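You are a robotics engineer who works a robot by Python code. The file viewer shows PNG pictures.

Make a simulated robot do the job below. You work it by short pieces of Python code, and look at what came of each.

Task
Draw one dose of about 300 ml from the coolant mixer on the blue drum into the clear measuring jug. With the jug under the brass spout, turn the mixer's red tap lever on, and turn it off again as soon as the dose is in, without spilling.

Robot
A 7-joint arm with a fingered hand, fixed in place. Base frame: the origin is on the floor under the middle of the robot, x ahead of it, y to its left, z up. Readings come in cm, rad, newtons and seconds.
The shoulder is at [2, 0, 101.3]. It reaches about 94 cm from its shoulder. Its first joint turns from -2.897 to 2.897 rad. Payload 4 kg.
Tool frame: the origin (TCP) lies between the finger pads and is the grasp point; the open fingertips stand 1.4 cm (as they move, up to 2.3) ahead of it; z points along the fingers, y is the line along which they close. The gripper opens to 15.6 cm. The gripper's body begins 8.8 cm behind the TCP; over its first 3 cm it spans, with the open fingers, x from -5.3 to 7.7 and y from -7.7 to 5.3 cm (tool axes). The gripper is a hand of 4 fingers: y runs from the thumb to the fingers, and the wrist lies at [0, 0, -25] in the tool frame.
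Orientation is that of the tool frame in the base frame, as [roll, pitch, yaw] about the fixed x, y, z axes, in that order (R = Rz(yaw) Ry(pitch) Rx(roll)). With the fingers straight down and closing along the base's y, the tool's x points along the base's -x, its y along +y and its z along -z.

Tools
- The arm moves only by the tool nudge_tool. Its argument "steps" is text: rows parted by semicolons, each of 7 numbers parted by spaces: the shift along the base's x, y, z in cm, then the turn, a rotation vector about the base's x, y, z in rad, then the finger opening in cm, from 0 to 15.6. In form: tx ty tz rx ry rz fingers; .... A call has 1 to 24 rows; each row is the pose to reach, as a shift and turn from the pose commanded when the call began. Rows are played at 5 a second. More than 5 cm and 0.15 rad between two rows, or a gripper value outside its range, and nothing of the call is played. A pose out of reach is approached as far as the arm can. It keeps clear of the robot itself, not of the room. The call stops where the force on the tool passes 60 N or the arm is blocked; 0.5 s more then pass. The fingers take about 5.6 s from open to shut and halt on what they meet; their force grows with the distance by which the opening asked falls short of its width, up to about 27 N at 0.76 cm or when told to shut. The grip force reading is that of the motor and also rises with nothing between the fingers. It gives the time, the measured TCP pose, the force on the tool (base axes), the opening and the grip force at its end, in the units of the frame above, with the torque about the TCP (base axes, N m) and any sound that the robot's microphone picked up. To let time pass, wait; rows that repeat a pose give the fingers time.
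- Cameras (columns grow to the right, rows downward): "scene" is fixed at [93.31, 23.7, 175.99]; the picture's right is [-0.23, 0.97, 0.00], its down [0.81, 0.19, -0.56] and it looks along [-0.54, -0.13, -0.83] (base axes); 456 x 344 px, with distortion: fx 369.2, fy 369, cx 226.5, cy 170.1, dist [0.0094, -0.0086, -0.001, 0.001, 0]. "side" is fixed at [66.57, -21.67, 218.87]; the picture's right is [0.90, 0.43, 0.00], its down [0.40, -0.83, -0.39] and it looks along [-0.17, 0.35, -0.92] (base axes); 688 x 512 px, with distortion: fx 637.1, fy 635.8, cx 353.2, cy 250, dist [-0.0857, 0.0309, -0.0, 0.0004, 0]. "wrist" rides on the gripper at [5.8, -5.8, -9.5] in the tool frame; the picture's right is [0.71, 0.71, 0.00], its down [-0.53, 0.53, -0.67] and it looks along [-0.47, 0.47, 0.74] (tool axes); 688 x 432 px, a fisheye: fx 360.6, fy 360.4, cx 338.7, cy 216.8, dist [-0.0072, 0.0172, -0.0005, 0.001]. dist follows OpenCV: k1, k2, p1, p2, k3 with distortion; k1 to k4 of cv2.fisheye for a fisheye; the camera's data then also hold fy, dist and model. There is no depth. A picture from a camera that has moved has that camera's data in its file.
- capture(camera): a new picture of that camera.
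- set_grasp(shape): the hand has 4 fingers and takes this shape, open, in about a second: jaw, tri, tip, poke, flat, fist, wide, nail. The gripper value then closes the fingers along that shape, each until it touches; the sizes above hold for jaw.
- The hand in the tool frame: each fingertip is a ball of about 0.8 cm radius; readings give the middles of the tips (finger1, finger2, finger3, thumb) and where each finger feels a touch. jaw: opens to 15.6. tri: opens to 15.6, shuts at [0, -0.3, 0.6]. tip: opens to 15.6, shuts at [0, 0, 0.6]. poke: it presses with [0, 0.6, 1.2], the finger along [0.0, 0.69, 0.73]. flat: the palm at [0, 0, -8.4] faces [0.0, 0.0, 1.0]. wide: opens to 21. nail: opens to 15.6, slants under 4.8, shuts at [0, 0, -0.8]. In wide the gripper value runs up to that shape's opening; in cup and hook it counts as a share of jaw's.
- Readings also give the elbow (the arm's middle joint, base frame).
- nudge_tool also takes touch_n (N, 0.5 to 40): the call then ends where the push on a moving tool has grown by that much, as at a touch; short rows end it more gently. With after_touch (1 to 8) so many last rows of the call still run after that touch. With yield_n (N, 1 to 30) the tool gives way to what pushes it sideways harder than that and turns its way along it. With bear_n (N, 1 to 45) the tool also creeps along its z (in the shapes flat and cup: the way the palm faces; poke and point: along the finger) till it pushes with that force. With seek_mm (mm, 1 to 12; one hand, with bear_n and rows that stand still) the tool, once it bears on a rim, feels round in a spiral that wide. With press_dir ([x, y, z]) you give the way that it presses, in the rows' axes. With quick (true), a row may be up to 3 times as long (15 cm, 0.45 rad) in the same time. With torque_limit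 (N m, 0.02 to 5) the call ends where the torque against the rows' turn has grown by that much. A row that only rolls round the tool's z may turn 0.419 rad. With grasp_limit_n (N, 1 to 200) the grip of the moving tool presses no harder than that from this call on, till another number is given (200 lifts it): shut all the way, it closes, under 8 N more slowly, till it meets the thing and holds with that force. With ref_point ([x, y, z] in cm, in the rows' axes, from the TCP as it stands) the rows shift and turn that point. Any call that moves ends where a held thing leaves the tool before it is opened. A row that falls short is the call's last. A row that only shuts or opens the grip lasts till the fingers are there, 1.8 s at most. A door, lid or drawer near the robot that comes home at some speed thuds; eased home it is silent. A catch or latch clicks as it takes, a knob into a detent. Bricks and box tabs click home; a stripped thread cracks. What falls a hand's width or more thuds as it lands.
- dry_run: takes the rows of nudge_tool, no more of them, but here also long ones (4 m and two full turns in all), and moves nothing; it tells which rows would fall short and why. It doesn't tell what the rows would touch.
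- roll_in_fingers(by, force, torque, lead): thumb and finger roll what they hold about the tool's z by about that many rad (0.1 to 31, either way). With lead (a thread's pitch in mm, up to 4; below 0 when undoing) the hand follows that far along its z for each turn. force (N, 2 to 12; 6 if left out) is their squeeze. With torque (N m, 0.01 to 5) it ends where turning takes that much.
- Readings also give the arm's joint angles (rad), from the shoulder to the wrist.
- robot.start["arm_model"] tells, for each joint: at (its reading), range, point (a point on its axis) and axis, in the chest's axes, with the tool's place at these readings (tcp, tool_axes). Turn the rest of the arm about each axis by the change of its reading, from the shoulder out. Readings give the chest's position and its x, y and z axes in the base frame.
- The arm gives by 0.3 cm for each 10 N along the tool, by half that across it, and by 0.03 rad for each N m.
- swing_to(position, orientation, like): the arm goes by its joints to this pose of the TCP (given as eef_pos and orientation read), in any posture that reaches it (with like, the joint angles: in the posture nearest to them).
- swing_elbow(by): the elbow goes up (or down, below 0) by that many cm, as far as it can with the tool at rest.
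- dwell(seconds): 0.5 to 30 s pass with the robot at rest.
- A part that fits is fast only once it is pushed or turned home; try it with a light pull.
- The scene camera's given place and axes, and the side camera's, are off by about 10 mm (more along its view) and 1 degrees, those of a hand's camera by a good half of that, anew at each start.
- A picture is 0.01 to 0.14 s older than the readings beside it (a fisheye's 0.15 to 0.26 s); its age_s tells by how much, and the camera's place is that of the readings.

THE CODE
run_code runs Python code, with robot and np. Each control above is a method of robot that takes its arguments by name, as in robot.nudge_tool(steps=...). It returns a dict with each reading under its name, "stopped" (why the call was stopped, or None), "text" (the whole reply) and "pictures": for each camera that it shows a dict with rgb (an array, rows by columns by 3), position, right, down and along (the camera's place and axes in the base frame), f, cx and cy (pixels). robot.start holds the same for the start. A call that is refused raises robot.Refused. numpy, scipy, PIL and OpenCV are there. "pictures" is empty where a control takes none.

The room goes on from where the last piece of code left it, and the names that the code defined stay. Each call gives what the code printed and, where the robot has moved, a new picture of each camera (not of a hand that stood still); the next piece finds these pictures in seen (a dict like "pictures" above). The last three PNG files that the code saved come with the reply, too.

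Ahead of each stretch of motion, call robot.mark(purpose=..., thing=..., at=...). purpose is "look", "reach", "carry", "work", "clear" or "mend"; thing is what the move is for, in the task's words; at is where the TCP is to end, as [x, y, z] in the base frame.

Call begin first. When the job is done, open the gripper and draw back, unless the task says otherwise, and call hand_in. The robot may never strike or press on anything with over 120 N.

Request:
begin()

```text
The code runs in /workdir/runs/start0.
t: 0.0
eef_pos: [27.65, 39.76, 119.89]
orientation: [3.138, 0.0, -3.14]
ft_force: [1.6, -0.2, -0.2]
ft_torque: [0.02, 0.0, -0.03]
grip_width: 15.59
grip_force: 0.1
shape: jaw
fingertips: [[8.58, 0.01, 0.52], [-0.02, 8.62, 0.6], [-8.59, 0.05, 0.62], [-0.05, -8.67, 0.64]]
joint angles: [-0.452, 0.387, 0.866, 0.993, 2.834, -1.874, 2.756]
elbow: [13.61, 9.06, 130.58]
chest position: [0.02, 0.1, 101.3]
chest axes: [[1.0, 0.0004, 0.0], [-0.0004, 1.0, 0.0], [0.0, 0.0, 1.0]]
at 0 s; pictures: scene, wrist, side
```

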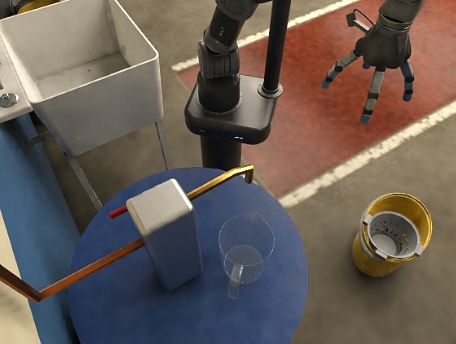

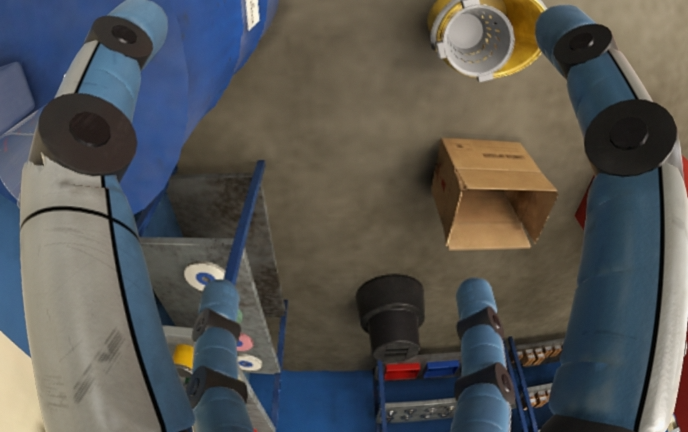

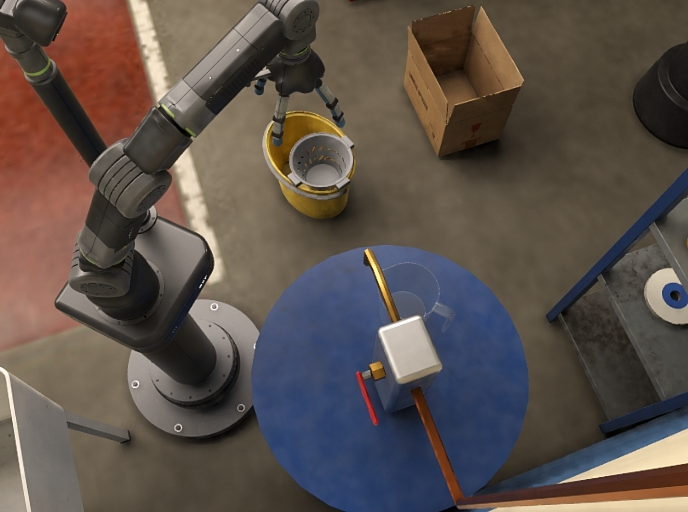

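```python
import cv2, json
from PIL import Image
st=robot.start
print(st.keys())
print(st['text'])
print(st['arm_model'])
P=st['pictures']
for k,v in P.items():
    print(k,{a:b for a,b in v.items() if a!='rgb'})
def crop(p,box,s,name):
    im=Image.fromarray(p['rgb'] if isinstance(p,dict) else p).crop(box)
    im=im.resize((im.width*s,im.height*s),Image.BICUBIC); im.save(name)
crop(P['scene'],(90,140,310,320),5,'a.png')
crop(P['side'],(330,230,480,440),5,'b.png')
```

```text
dict_keys(['stopped', 'text', 't', 'eef_pos', 'orientation', 'ft_force', 'ft_torque', 'grip_width', 'grip_force', 'shape', 'fingertips', 'joint angles', 'elbow', 'chest position', 'chest axes', 'pictures', 'arm_model'])
t: 0.0
eef_pos: [27.65, 39.76, 119.89]
orientation: [3.138, 0.0, -3.14]
ft_force: [1.6, -0.2, -0.2]
ft_torque: [0.02, 0.0, -0.03]
grip_width: 15.59
grip_force: 0.1
shape: jaw
fingertips: [[8.58, 0.01, 0.52], [-0.02, 8.62, 0.6], [-8.59, 0.05, 0.62], [-0.05, -8.67, 0.64]]
joint angles: [-0.452, 0.387, 0.866, 0.993, 2.834, -1.874, 2.756]
elbow: [13.61, 9.06, 130.58]
chest position: [0.02, 0.1, 101.3]
chest axes: [[1.0, 0.0004, 0.0], [-0.0004, 1.0, 0.0], [0.0, 0.0, 1.0]]
{'at': [-0.45274, 0.38764, 0.86533, 0.99309, 2.83494, -1.87466, 2.75553], 'range': [[-2.86234, 2.86234], [-1.46608, 2.05949], [-2.56563, 2.56563], [0.03491, 2.56563], [-2.86234, 2.86234], [-2.00713, 0.95993], [-3.00197, 3.00197]], 'point': [[2.0, 0.0, -16.47], [2.0, 0.0, 0.0], [5.32, 1.62, 9.05], [13.84, 8.92, 29.24], [18.66, 17.81, 36.13], [27.55, 39.7, 43.57], [27.55, 39.71, 36.57]], 'axis': [[0.0, 0.0, -1.0], [-0.4375, 0.8992, 0.0], [0.3399, 0.1654, 0.9258], [-0.9175, 0.2746, 0.2878], [0.3588, 0.8838, 0.3003], [0.9266, -0.3762, 0.0002], [0.0005, 0.0009, -1.0]], 'slides': [False, False, False, False, False, False, False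], 'tcp': [27.56, 39.73, 18.53], 'tool_axes': [[-1.0, -0.0005, -0.0005], [-0.0005, 1.0, 0.0009], [0.0005, 0.0009, -1.0]]}
scene {'position': array([ 93.31,  23.7 , 175.99]), 'right': array([-0.2258,  0.9742,  0.    ]), 'down': array([ 0.8097,  0.1877, -0.5561]), 'along': array([-0.5417, -0.1256, -0.8311]), 'f': 369.2, 'cx': 226.5, 'cy': 170.1, 'fy': 369.0, 'dist': array([ 0.0094, -0.0086, -0.001 ,  0.001 ,  0.    ]), 'model': 'radial', 'age_s': 0.068}
wrist {'position': array([ 21.94,  33.88, 129.37]), 'right': array([-7.071e-01,  7.071e-01,  3.000e-04]), 'down': array([0.5255, 0.5253, 0.6693]), 'along': array([ 0.4731,  0.4734, -0.743 ]), 'f': 360.6, 'cx': 338.7, 'cy': 216.8, 'fy': 360.4, 'dist': array([-0.0072,  0.0172, -0.0005,  0.001 ]), 'model': 'fisheye', 'age_s': 0.254}
side {'position': array([ 66.57, -21.67, 218.87]), 'right': array([0.9018, 0.4322, 0.    ]), 'down': array([ 0.3985, -0.8314, -0.3874]), 'along': array([-0.1674,  0.3493, -0.9219]), 'f': 637.1, 'cx': 353.2, 'cy': 250.0, 'fy': 635.8, 'dist': array([-0.0857,  0.0309, -0.    ,  0.0004,  0.    ]), 'model': 'radial', 'age_s': 0.091}
at 0 s; pictures: a.png, b.png
```

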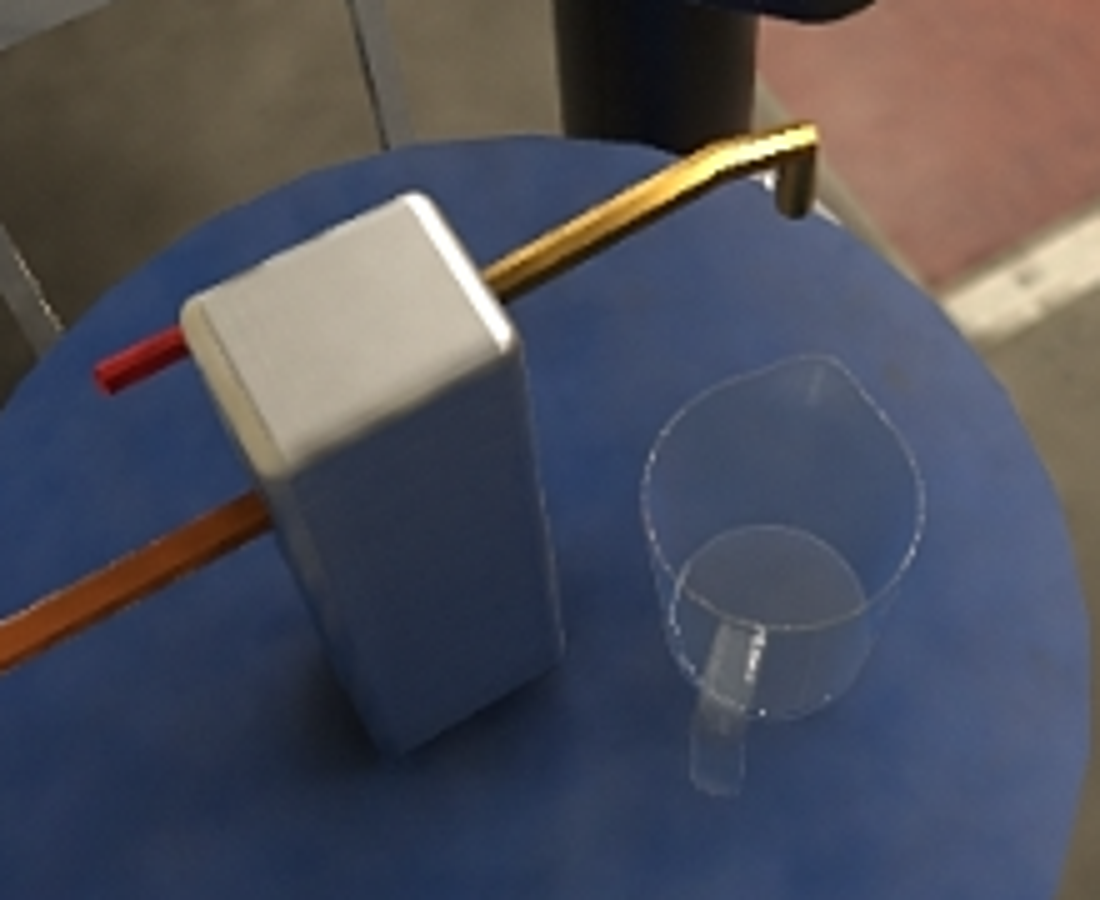

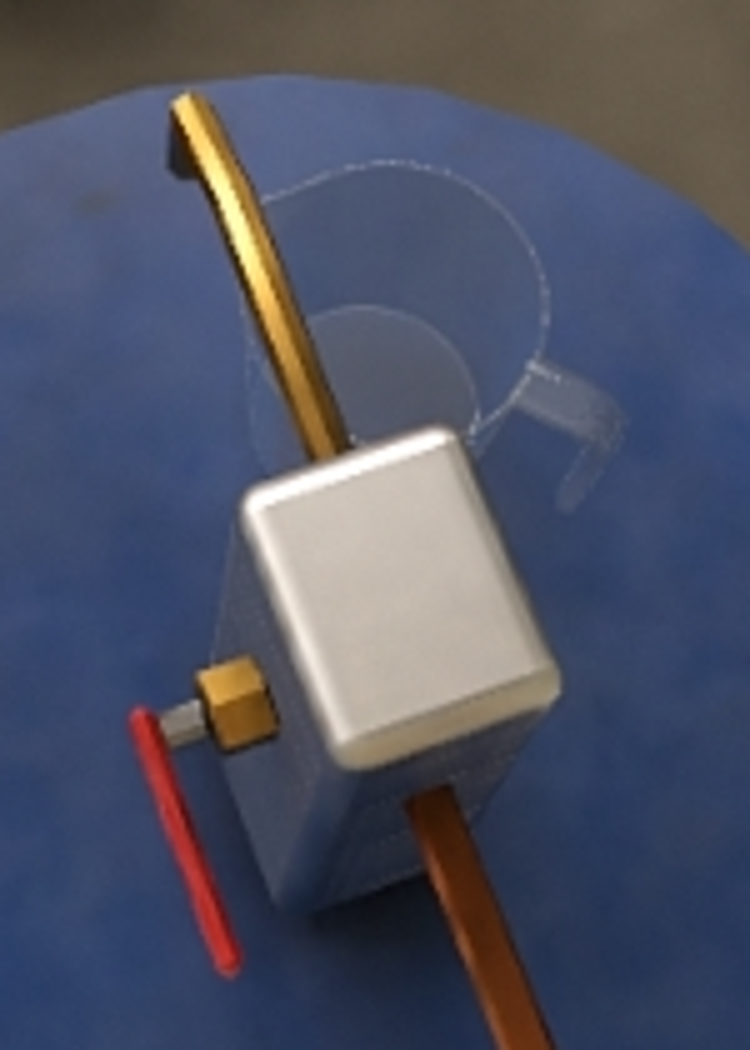

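```python
from scipy.spatial.transform import Rotation as Rot
from scipy.optimize import least_squares
def Kof(p): return np.array([[p['f'],0,p['cx']],[0,p['fy'],p['cy']],[0,0,1.]])
def Rof(p): return np.array([p['right'],p['down'],p['along']],float)
def ray(p,uv):
    uv=np.array(uv,float).reshape(-1,1,2)
    if p['model']=='fisheye': n=cv2.fisheye.undistortPoints(uv,Kof(p),np.array(p['dist'],float))
    else: n=cv2.undistortPoints(uv,Kof(p),np.array(p['dist'],float))
    n=n.reshape(-1,2); d=np.c_[n,np.ones(len(n))]@Rof(p)
    d/=np.linalg.norm(d,axis=1)[:,None]
    return d[0] if len(d)==1 else d
def proj(p,X):
    X=np.array(X,float).reshape(-1,3); c=(X-p['position'])@Rof(p).T
    if p['model']=='fisheye':
        r=np.hypot(c[:,0],c[:,1]); th=np.arctan2(r,c[:,2]); k=p['dist']
        td=th*(1+k[0]*th**2+k[1]*th**4+k[2]*th**6+k[3]*th**8)
        uv=np.c_[p['f']*td*c[:,0]/r+p['cx'],p['fy']*td*c[:,1]/r+p['cy']]
    else:
        uv=cv2.projectPoints(c.reshape(-1,1,3),np.zeros(3),np.zeros(3),Kof(p),np.array(p['dist'],float))[0].reshape(-1,2)
    return uv[0] if len(uv)==1 else uv
def tri(obs):
    A=np.zeros((3,3));b=np.zeros(3)
    for p,uv in obs:
        d=ray(p,uv);M=np.eye(3)-np.outer(d,d);A+=M;b+=M@p['position']
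    X=np.linalg.solve(A,b)
    return X,[np.round(proj(p,X)-uv,1) for p,uv in obs]
def onz(p,uv,z):
    d=ray(p,uv); 
    return p['position']+d*((z-p['position'][2])/d[...,2:3])
def avg(cam,n=12):
    ims=[robot.capture(camera=cam)['pictures'][cam] for i in range(n)]
    p=dict(ims[-1]); p['rgbf']=np.mean([i['rgb'].astype(float) for i in ims],0); p['rgb']=np.clip(p['rgbf']+.5,0,255).astype(np.uint8); return p
S0=avg('scene');D0=avg('side');W0=avg('wrist',6)
def cv(pt,box,s): return ((pt[0]+.5)/s-.5+box[0],(pt[1]+.5)/s-.5+box[1])
A=lambda x,y: cv((x,y),(90,140),5)
B=lambda x,y: cv((x,y),(330,230),5)
for n,a,b in [('spout elbow',A(805,130),B(186,100)),('spout tip',A(793,210),B(183,168)),('lever end',A(103,380),B(229,968)),
  ('top c1',A(415,193),B(245,495)),('top c2',A(515,340),B(452,428)),('top c3',A(272,470),B(556,690)),('top c4',A(185,305),B(343,762)),('pipe',A(265,510),B(430,800)),('handle root',A(740,622),B(528,380))]:
    print(n,*tri([(S0,a),(D0,b)]))
crop(S0,(200,195,290,310),10,'a.png')
crop(D0,(355,240,465,345),10,'b.png')
crop(W0,(0,0,300,300),4,'c.png')
print(robot.capture(camera='scene')['text'])
```

```text
spout elbow [ 49.86343806  19.09616678 113.29629737] [array([ 1.7, -1.2]), array([0.6, 2.3])]
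spout tip [ 49.9678396   18.9179094  107.16931123] [array([ 1.6, -1.2]), array([0.7, 2.2])]
lever end [ 64.30448145  -7.25066969 107.14762822] [array([ 2.9, -2.4]), array([2.3, 3.8])]
top c1 [ 58.42001982   5.59325377 116.98924221] [array([ 2.6, -2. ]), array([1.5, 3.5])]
top c2 [ 63.55772262  10.87197607 116.62137309] [array([ 2.1, -1.7]), array([1.2, 2.7])]
top c3 [ 70.27409231   4.1261529  116.70068245] [array([ 2.8, -2.4]), array([2. , 3.4])]
top c4 [ 65.00221957  -1.07148902 117.1027683 ] [array([ 2.7, -2.2]), array([1.9, 3.5])]
pipe [ 68.14917618   1.13662496 106.75109959] [array([ 2.6, -2.3]), array([2. , 3.4])]
handle root [65.00334433 20.16737274 97.13580847] [array([ 2.3, -1.9]), array([1.4, 3.1])]
taken
at 0 s; pictures: a.png, b.png, c.png
```

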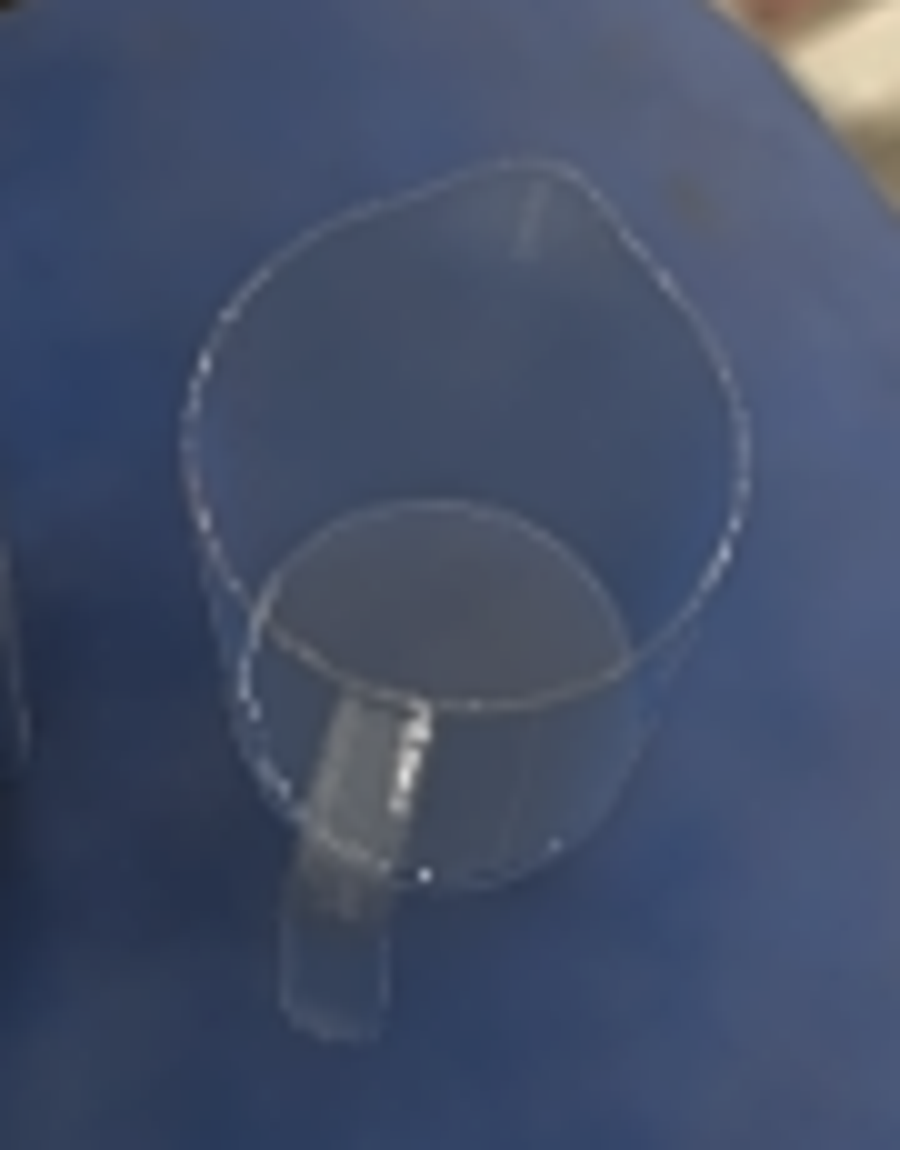

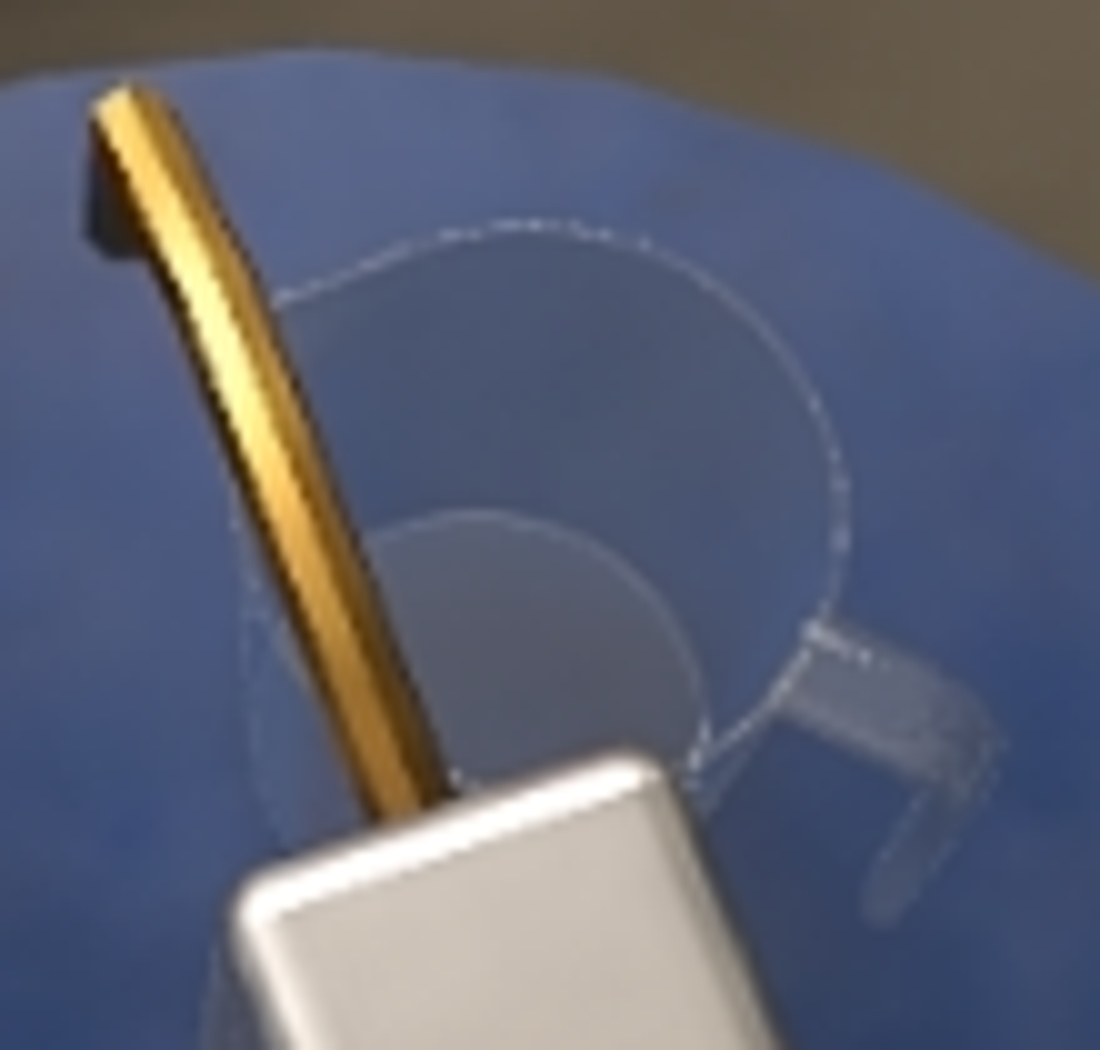

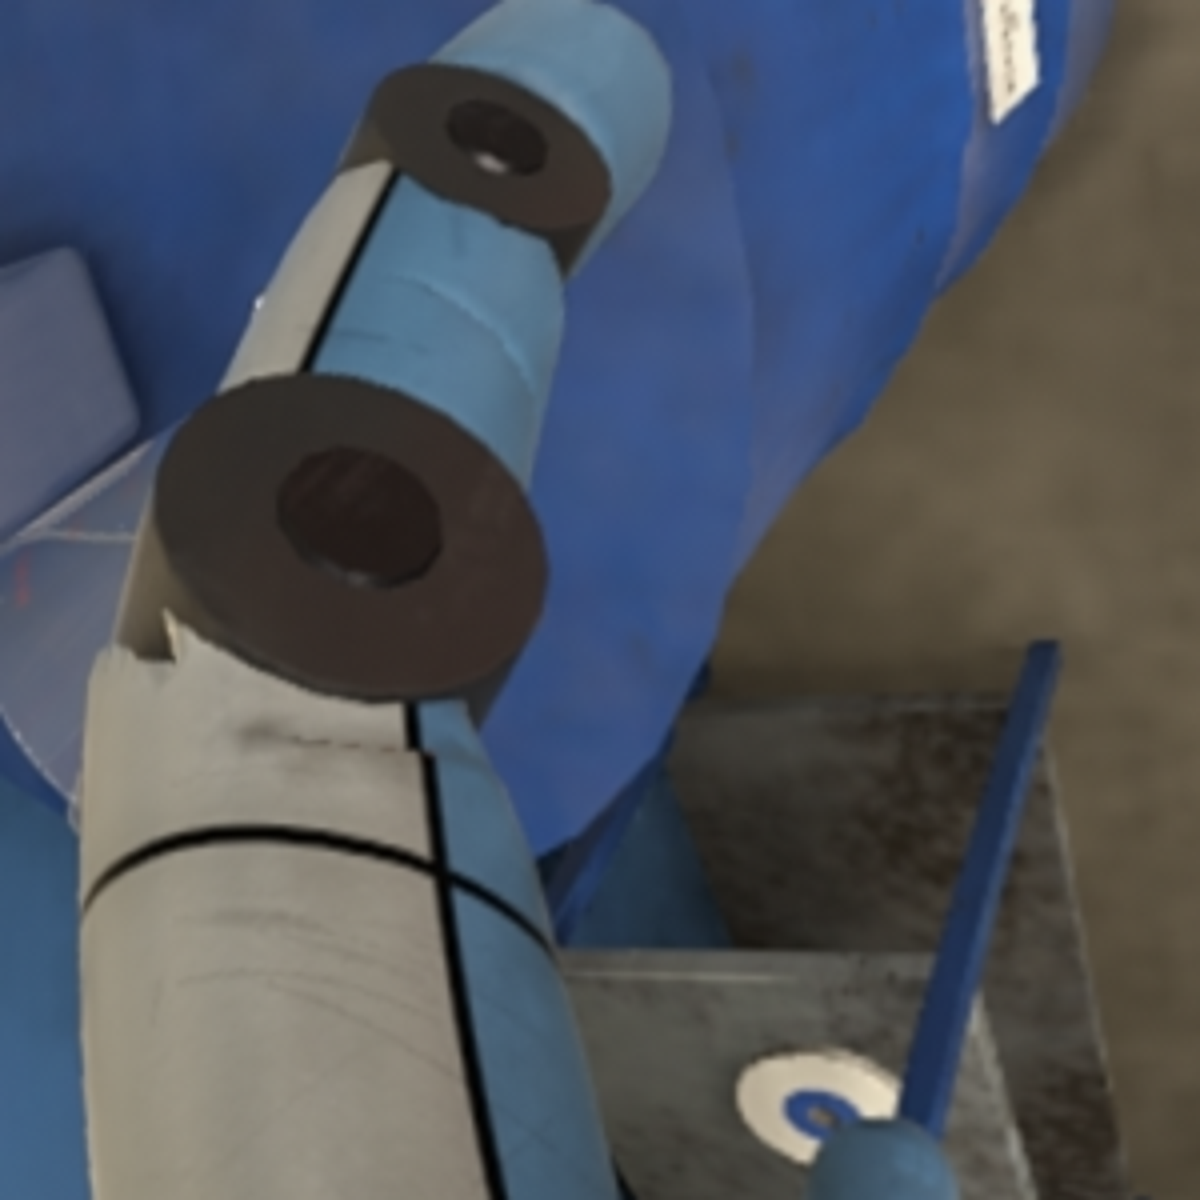

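```python
def Rt(r): return Rot.from_euler('xyz',r['orientation']).as_matrix()
def tips(r): return np.array(r['fingertips'])@Rt(r).T+np.array(r['eef_pos'])
T=tips(st);print(T);print(proj(S0,T));print(proj(D0,T)); print(proj(W0,T))
def cropm(p,box,s,name,pts=None,gain=1,lines=None):
    a=p.get('rgbf',p['rgb']).astype(np.float32)[box[1]:box[3],box[0]:box[2]]*gain
    a=np.clip(cv2.resize(a,None,fx=s,fy=s,interpolation=cv2.INTER_CUBIC),0,255).astype(np.uint8).copy()
    f=lambda q:(int(round((q[0]-box[0]+.5)*s-.5)),int(round((q[1]-box[1]+.5)*s-.5)))
    if pts is not None:
        for q in np.array(pts).reshape(-1,2): cv2.circle(a,f(q),2,(0,255,0),-1)
    Image.fromarray(a).save(name)
cropm(S0,(310,20,430,135),8,'a.png',proj(S0,T))
cropm(D0,(240,50,370,230),6,'b.png',proj(D0,T))
cropm(S0,(345,185,440,285),8,'c.png')
```

```text
[[ 19.06999198  39.75820313 119.37003928]
 [ 27.65626796  48.38212088 119.32097248]
 [ 36.23990593  39.82590794 119.27018363]
 [ 27.71380449  31.09244587 119.21885589]]
[[367.36061509  58.81928412]
 [407.58699783  90.82225863]
 [365.75487592 113.40696746]
 [326.13216355  78.92283563]]
[[268.18474477  86.10169099]
 [328.40201803  69.04854756]
 [349.06529182 118.20306628]
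 [286.71157478 137.48651499]]
[[543.50447273  47.51675085]
 [462.73008311 294.57795422]
 [220.50343931 294.31644194]
 [139.41147488  44.99733315]]
at 0 s; pictures: a.png, b.png, c.png
```

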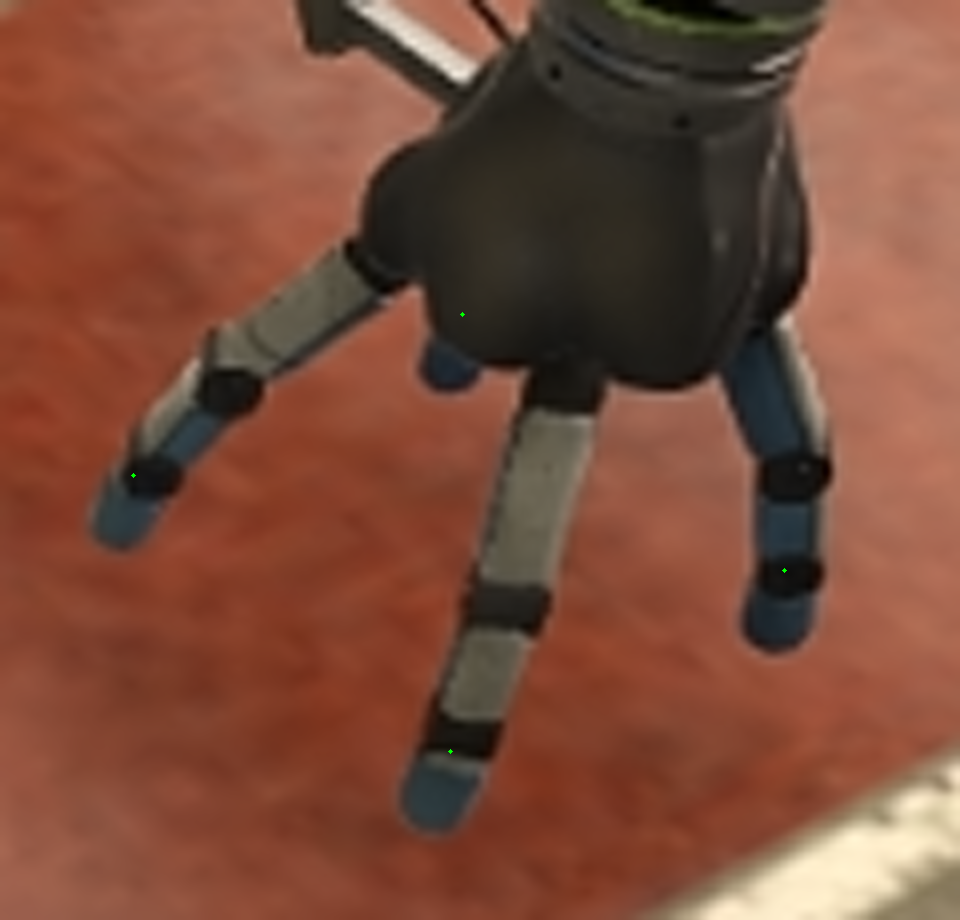

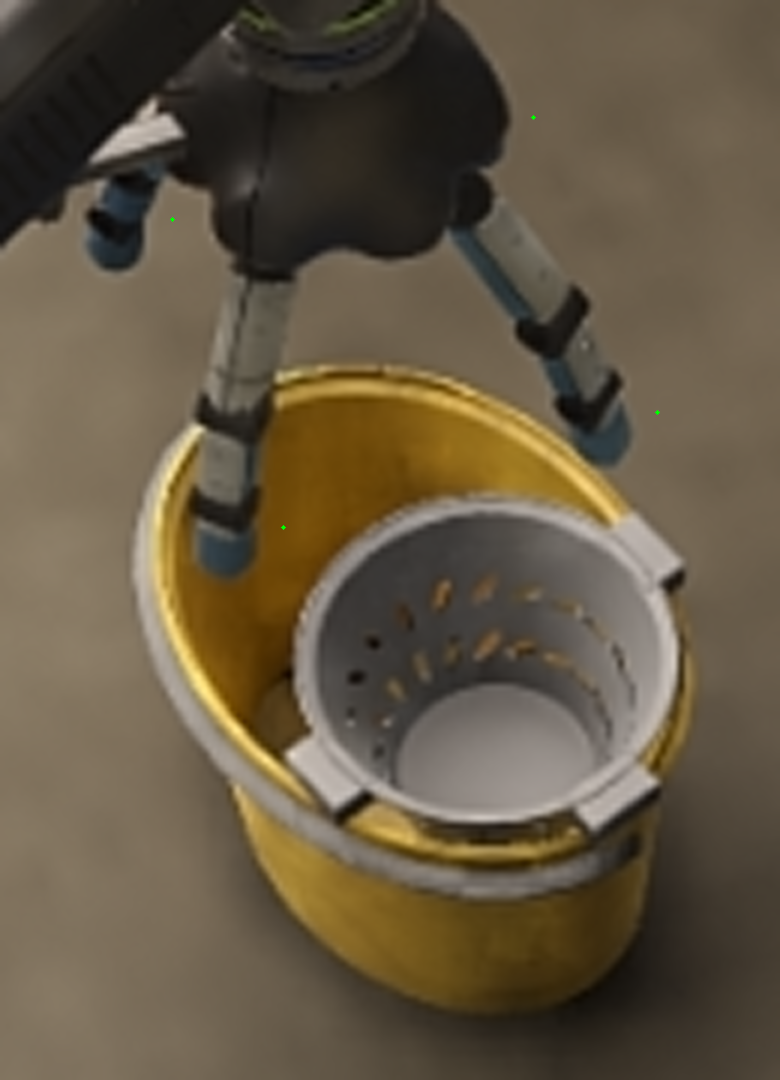

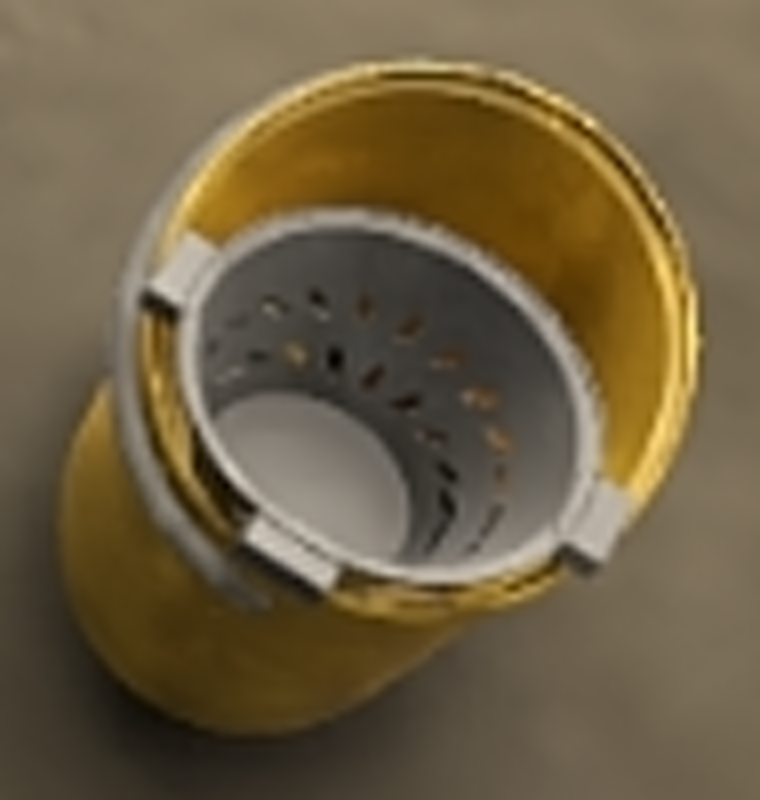

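```python
def adj(p,x):
    q=dict(p); R=Rof(p)@Rot.from_rotvec(x[3:6]).as_matrix().T
    q['right'],q['down'],q['along']=R; q['position']=p['position']+x[:3]@Rof(p); return q
def adjw(p,x):
    q=dict(p); R=Rot.from_rotvec(x[3:6]).as_matrix()@Rof(p)
    q['right'],q['down'],q['along']=R; q['position']=p['position']+x[:3]@Rof(p); return q
cropm(W0,(420,0,550,95),8,'a.png')
cropm(D0,(40,190,270,450),4,'b.png')
cropm(S0,(160,50,300,180),7,'c.png')
```

```text
at 0 s; pictures: a.png, b.png, c.png
```

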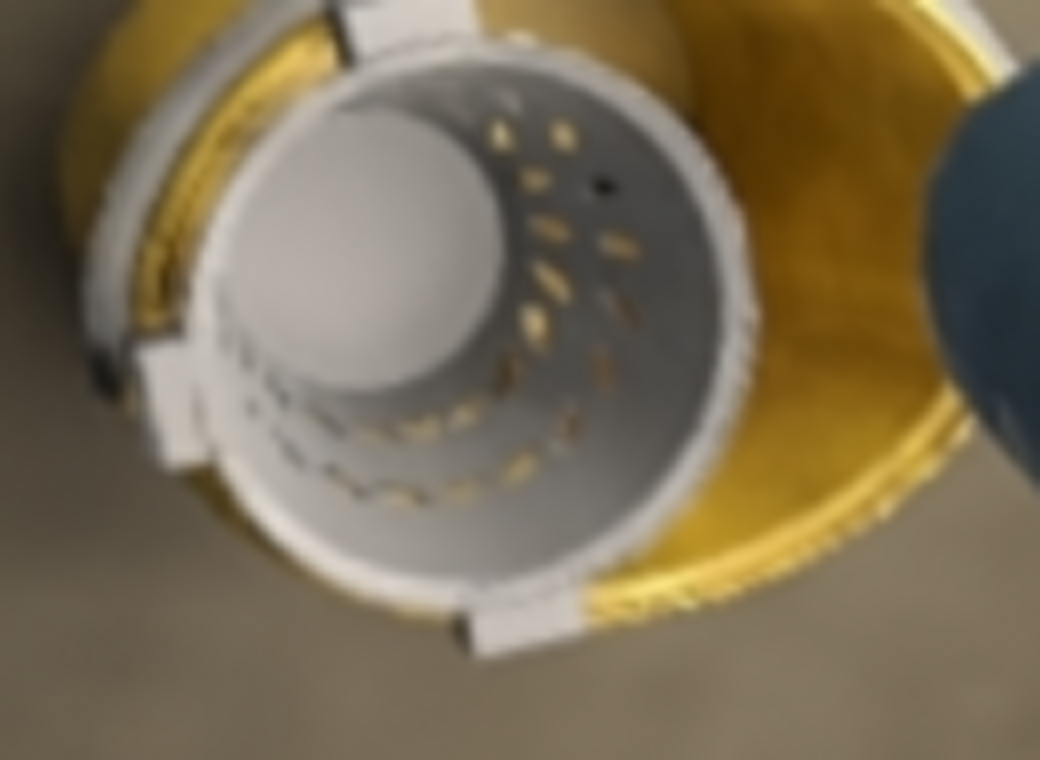

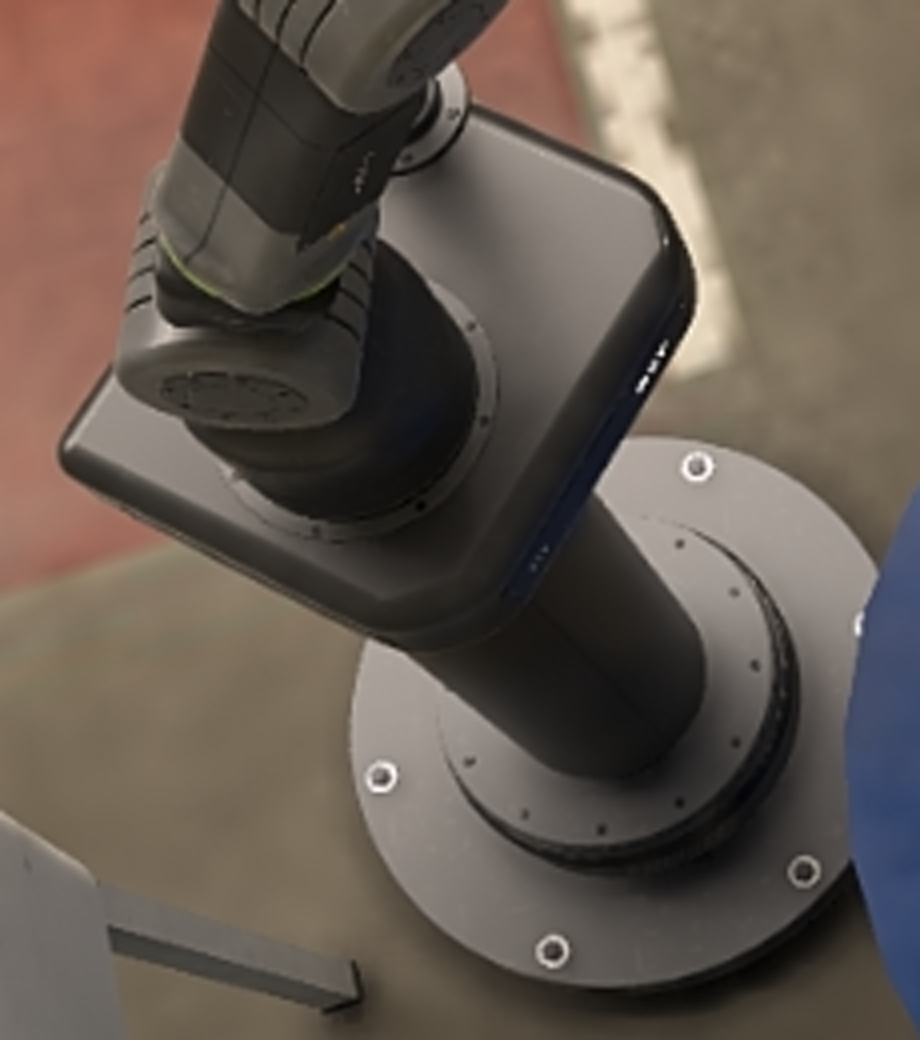

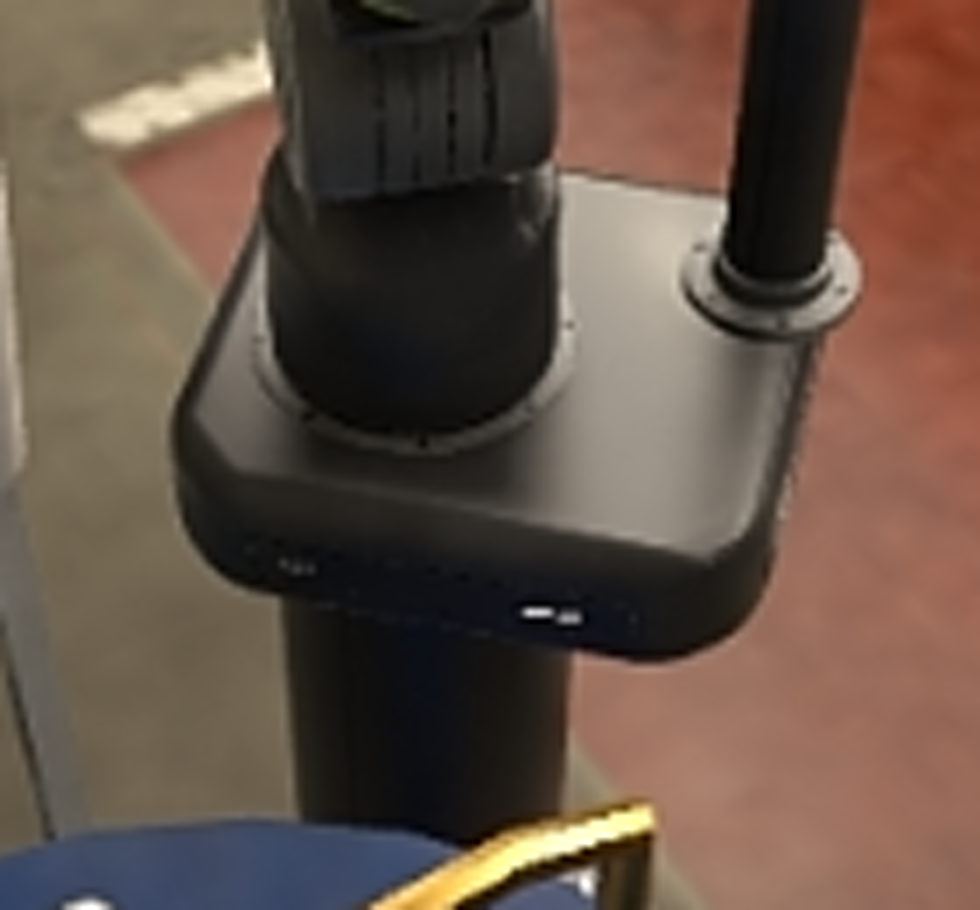

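```python
known=[]  # (cam,X,uv,sigma)
for i,uv in zip([0,1,2,3],[(449,363),(776,621),(434,800),(120,520)]): known.append(('S',T[i],cv(uv,(310,20),8),.5))
for i,uv in zip([0,2,3],[(114,243),(603,438),(225,551)]): known.append(('D',T[i],cv(uv,(240,50),6),.5))
bolts=[('S',a,cv(uv,(160,50),7)) for a,uv in zip([112.5,67.5,22.5,-22.5,-67.5],[(569,325),(530,403),(423,441),(310,416),(258,340)])]+\
 [('D',a,cv(uv,(40,190),4)) for a,uv in zip([67.5,22.5,-22.5,-67.5,-112.5],[(471,328),(484,421),(421,506),(316,531),(232,477)])]
A2=lambda x,y: cv((x,y),(200,195),10); B2=lambda x,y: cv((x,y),(355,240),10)
pairs=[(A(808,127),B(184,98),.7),(A(793,208),B(184,166),.7),(A(103,380),B(229,968),.7),(A(415,193),B(245,495),1.2),(A(515,340),B(452,428),1.2),(A(272,470),B(556,690),1.2),(A(185,305),B(343,762),1.2),(A2(428,705),B2(815,625),.6),(A2(342,685),B2(770,708),.6)]
for a,b in zip([(180,268),(292,555),(597,520)],[(325,770),(615,795),(647,548)]): pairs.append((cv(a,(345,185),8),cv(b,(240,50),6),.7))
def res(x):
    C={'S':adj(S0,x[:6]),'D':adj(D0,x[6:12])}; r=[]
    for k in (0,6): r+=list(x[k:k+3]/[.7,.7,1.2])+list(x[k+3:k+6]/.012)
    for c,X,uv,s in known: r+=list((proj(C[c],X)-uv)/s)
    for c,a,uv in bolts:
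        a=np.radians(a)+x[14]; r+=list((proj(C[c],[2.02+x[12]*np.cos(a),.1+x[12]*np.sin(a),x[13]])-uv)/.5)
    Xs=[]
    for a,b,s in pairs:
        X,_=tri([(C['S'],a),(C['D'],b)]);Xs.append(X); r+=list((proj(C['S'],X)-a)/s)+list((proj(C['D'],X)-b)/s)
    return np.array(r)
so=least_squares(res,np.r_[np.zeros(12),8,75,0],x_scale=np.r_[1,1,1,.01,.01,.01,1,1,1,.01,.01,.01,1,1,.1]);print(np.round(so.x,3),np.round(so.fun,1))
xS,xD=so.x[:6],so.x[6:12]
S=adj(S0,xS);D=adj(D0,xD)
for a,b,s in pairs: print(np.round(tri([(S,a),(D,b)])[0],2))
def fitcirc(obs,x0):
    def f(x):
        r=[]
        for p,uvs in obs:
            X=onz(p,uvs,x[2]); r+=list(np.hypot(X[:,0]-x[0],X[:,1]-x[1])-x[3])
        return r
    s=least_squares(f,x0); return np.round(s.x,2),np.round(np.std(s.fun),3)
rimS=[A2(*q) for q in [(225,317),(203,365),(187,440),(205,520),(260,612),(340,680),(475,706),(560,695),(630,662),(722,560),(746,450),(725,370)]]
rimD=[B2(*q) for q in [(450,236),(540,224),(640,243),(740,300),(815,405),(843,500),(825,610),(770,715),(715,760),(233,500),(255,600)]]
print('rim',fitcirc([(S,rimS),(D,rimD)],[58,20,97,6]))
botS=[A2(*q) for q in [(265,600),(330,527),(430,500),(520,520),(595,580),(628,650),(245,680),(255,715)]]
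botD=[B2(*q) for q in [(380,535),(470,512),(560,530),(650,595),(700,690),(705,740)]]
print('bot',fitcirc([(S,botS),(D,botD)],[58,20,85,5]))
print('beak',onz(S,A2(545,163),98))
```

```text
[ 3.9400e-01 -2.6400e-01  3.1600e-01  2.0000e-03  1.2000e-02  4.0000e-03
  4.6000e-01 -5.9200e-01 -2.7400e-01  6.0000e-03 -1.0000e-02 -3.0000e-03
  7.6890e+00  8.4087e+01 -9.3000e-02] [ 0.6 -0.4  0.3  0.1  1.   0.4  0.7 -0.8 -0.2  0.5 -0.8 -0.2  0.5 -0.1
 -1.  -0.1  0.5 -0.1  0.1  0.3  0.8 -0.3 -0.9 -0.4  0.4  0.1 -0.4 -0.4
  0.4  0.5 -0.2  0.9 -0.6 -0.2  0.3 -0.7 -0.4 -0.9 -0.1  0.  -0.5  0.4
 -0.3 -0.1  1.1  0.5  0.2 -0.2  0.1  0.3  0.1 -0.1  0.1  0.2  0.1 -0.1
  0.1  0.2  0.4 -0.3  0.2  0.6 -0.2  0.1 -0.1 -0.1 -0.2  0.1 -0.1 -0.1
 -0.  -0.   0.   0.1 -0.2  0.2 -0.1 -0.2 -0.2  0.1 -0.1 -0.1  0.3 -0.2
  0.   0.5  0.1 -0.   0.   0.2 -0.   0.  -0.  -0. ]
[ 51.36  19.4  117.24]
[ 51.66  19.15 111.76]
[ 65.09  -5.95 110.38]
[ 59.51   6.45 120.14]
[ 64.53  11.54 120.06]
[ 70.92   5.07 119.81]
[6.5790e+01 2.0000e-02 1.1998e+02]
[ 65.89  21.26 102.01]
[ 65.76  19.43 101.68]
[ 3.7  68.76 26.36]
[19.08 75.29 24.99]
[13.6  90.93 25.63]
rim (array([ 60.17,  20.9 , 102.65,   5.92]), np.float64(0.05))
bot (array([60.27, 20.95, 88.64,  4.71]), np.float64(0.051))
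beak [50.74278885 21.10103388 98.        ]
at 0 s; pictures: none, as the robot has not moved
```

```python
R0=Rt(st);p0=np.array(st['eef_pos'])
def onplane(p,uv,X0,n):
    d=ray(p,uv); return p['position']+d*((np.array(X0)-p['position'])@n/(d@n))
for n,uv in [('tip',(120,520)),('dist',(153,477)),('mid',(230,390)),('base',(385,262))]:
    print('thumb',n,np.round((onplane(S,cv(uv,(310,20),8),p0+[.4,0,0],R0[:,0])-p0)@R0,2))
for n,a,b in [('dist',(463,735),(590,403)),('mid',(507,607),(552,325)),('base',(565,385),(470,200))]:
    print('f3',n,np.round((tri([(S,cv(a,(310,20),8)),(D,cv(b,(240,50),6))])[0]-p0)@R0,2))
for n,uv in [('dist',(124,34)),('mid',(90,129))]:
    print('thumb wristcam',n,np.round((onplane(W0,uv,p0+R0[:,0]*.95,R0[:,0])-p0)@R0,2))
print('beak',onz(S,A2(545,163),102.6))
print('handle end',tri([(S,A2(335,1035)),(D,B2(885,915))]))
# drum
dS=[A(*q) for q in [(60,330),(200,225),(400,146),(520,134),(660,150),(850,230),(1000,365),(1075,540),(1088,700)]]
dD=[(253,370),(262,320),(290,277),(330,253),(386,244.5),(440,256),(490,286),(520,330),(529,380),(520,430),(275,460),(320,500)]
print('drum',fitcirc([(S,dS),(D,dD)],[65,5,88,29]))
cam=np.array(W0['position'])
cropm(S0,(325,0,425,70),10,'a.png',proj(S,cam),gain=1.5)
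cropm(D0,(345,350,405,435),12,'b.png')
cropm(W0,(0,100,60,220),8,'c.png',gain=1.5)
d=ray(W0,(5.5,145))
for t in np.arange(44,64,1.): X=W0['position']+d*t; print(np.round(X,1),round(np.hypot(X[0]-60.2,X[1]-20.9),1))
```

```text
thumb tip [-0.4  -8.73  0.29]
thumb dist [-0.4  -8.21 -1.35]
thumb mid [-0.4  -6.95 -4.55]
thumb base [-0.4  -4.3  -9.02]
f3 dist [-8.29 -0.01 -1.34]
f3 mid [-7.05  0.02 -4.57]
f3 base [-4.62 -0.18 -9.4 ]
thumb wristcam dist [ 0.95 -8.71 -1.14]
thumb wristcam mid [ 0.95 -7.33 -4.58]
beak [ 53.22922127  21.27193931 102.6       ]
handle end (array([69.58800905, 20.33640875, 89.93938188]), [array([-0.2,  0.2]), array([-0.1, -0.2])])
drum (array([63.01,  8.1 , 87.91, 29.1 ]), np.float64(0.372))
[ 54.8  17.7 105. ] 6.2
[ 55.6  17.4 104.5] 5.8
[ 56.3  17.  103.9] 5.5
[ 57.1  16.6 103.4] 5.3
[ 57.8  16.3 102.8] 5.2
[ 58.6  15.9 102.3] 5.3
[ 59.3  15.5 101.7] 5.4
[ 60.1  15.2 101.2] 5.7
[ 60.8  14.8 100.6] 6.1
[ 61.6  14.4 100.1] 6.6
[62.3 14.1 99.5] 7.2
[63.1 13.7 98.9] 7.8
[63.8 13.3 98.4] 8.4
[64.6 13.  97.8] 9.1
[65.3 12.6 97.3] 9.8
[66.1 12.2 96.7] 10.5
[66.8 11.9 96.2] 11.2
[67.6 11.5 95.6] 11.9
[68.3 11.1 95.1] 12.7
[69.1 10.8 94.5] 13.5
at 0 s; pictures: a.png, b.png, c.png
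```

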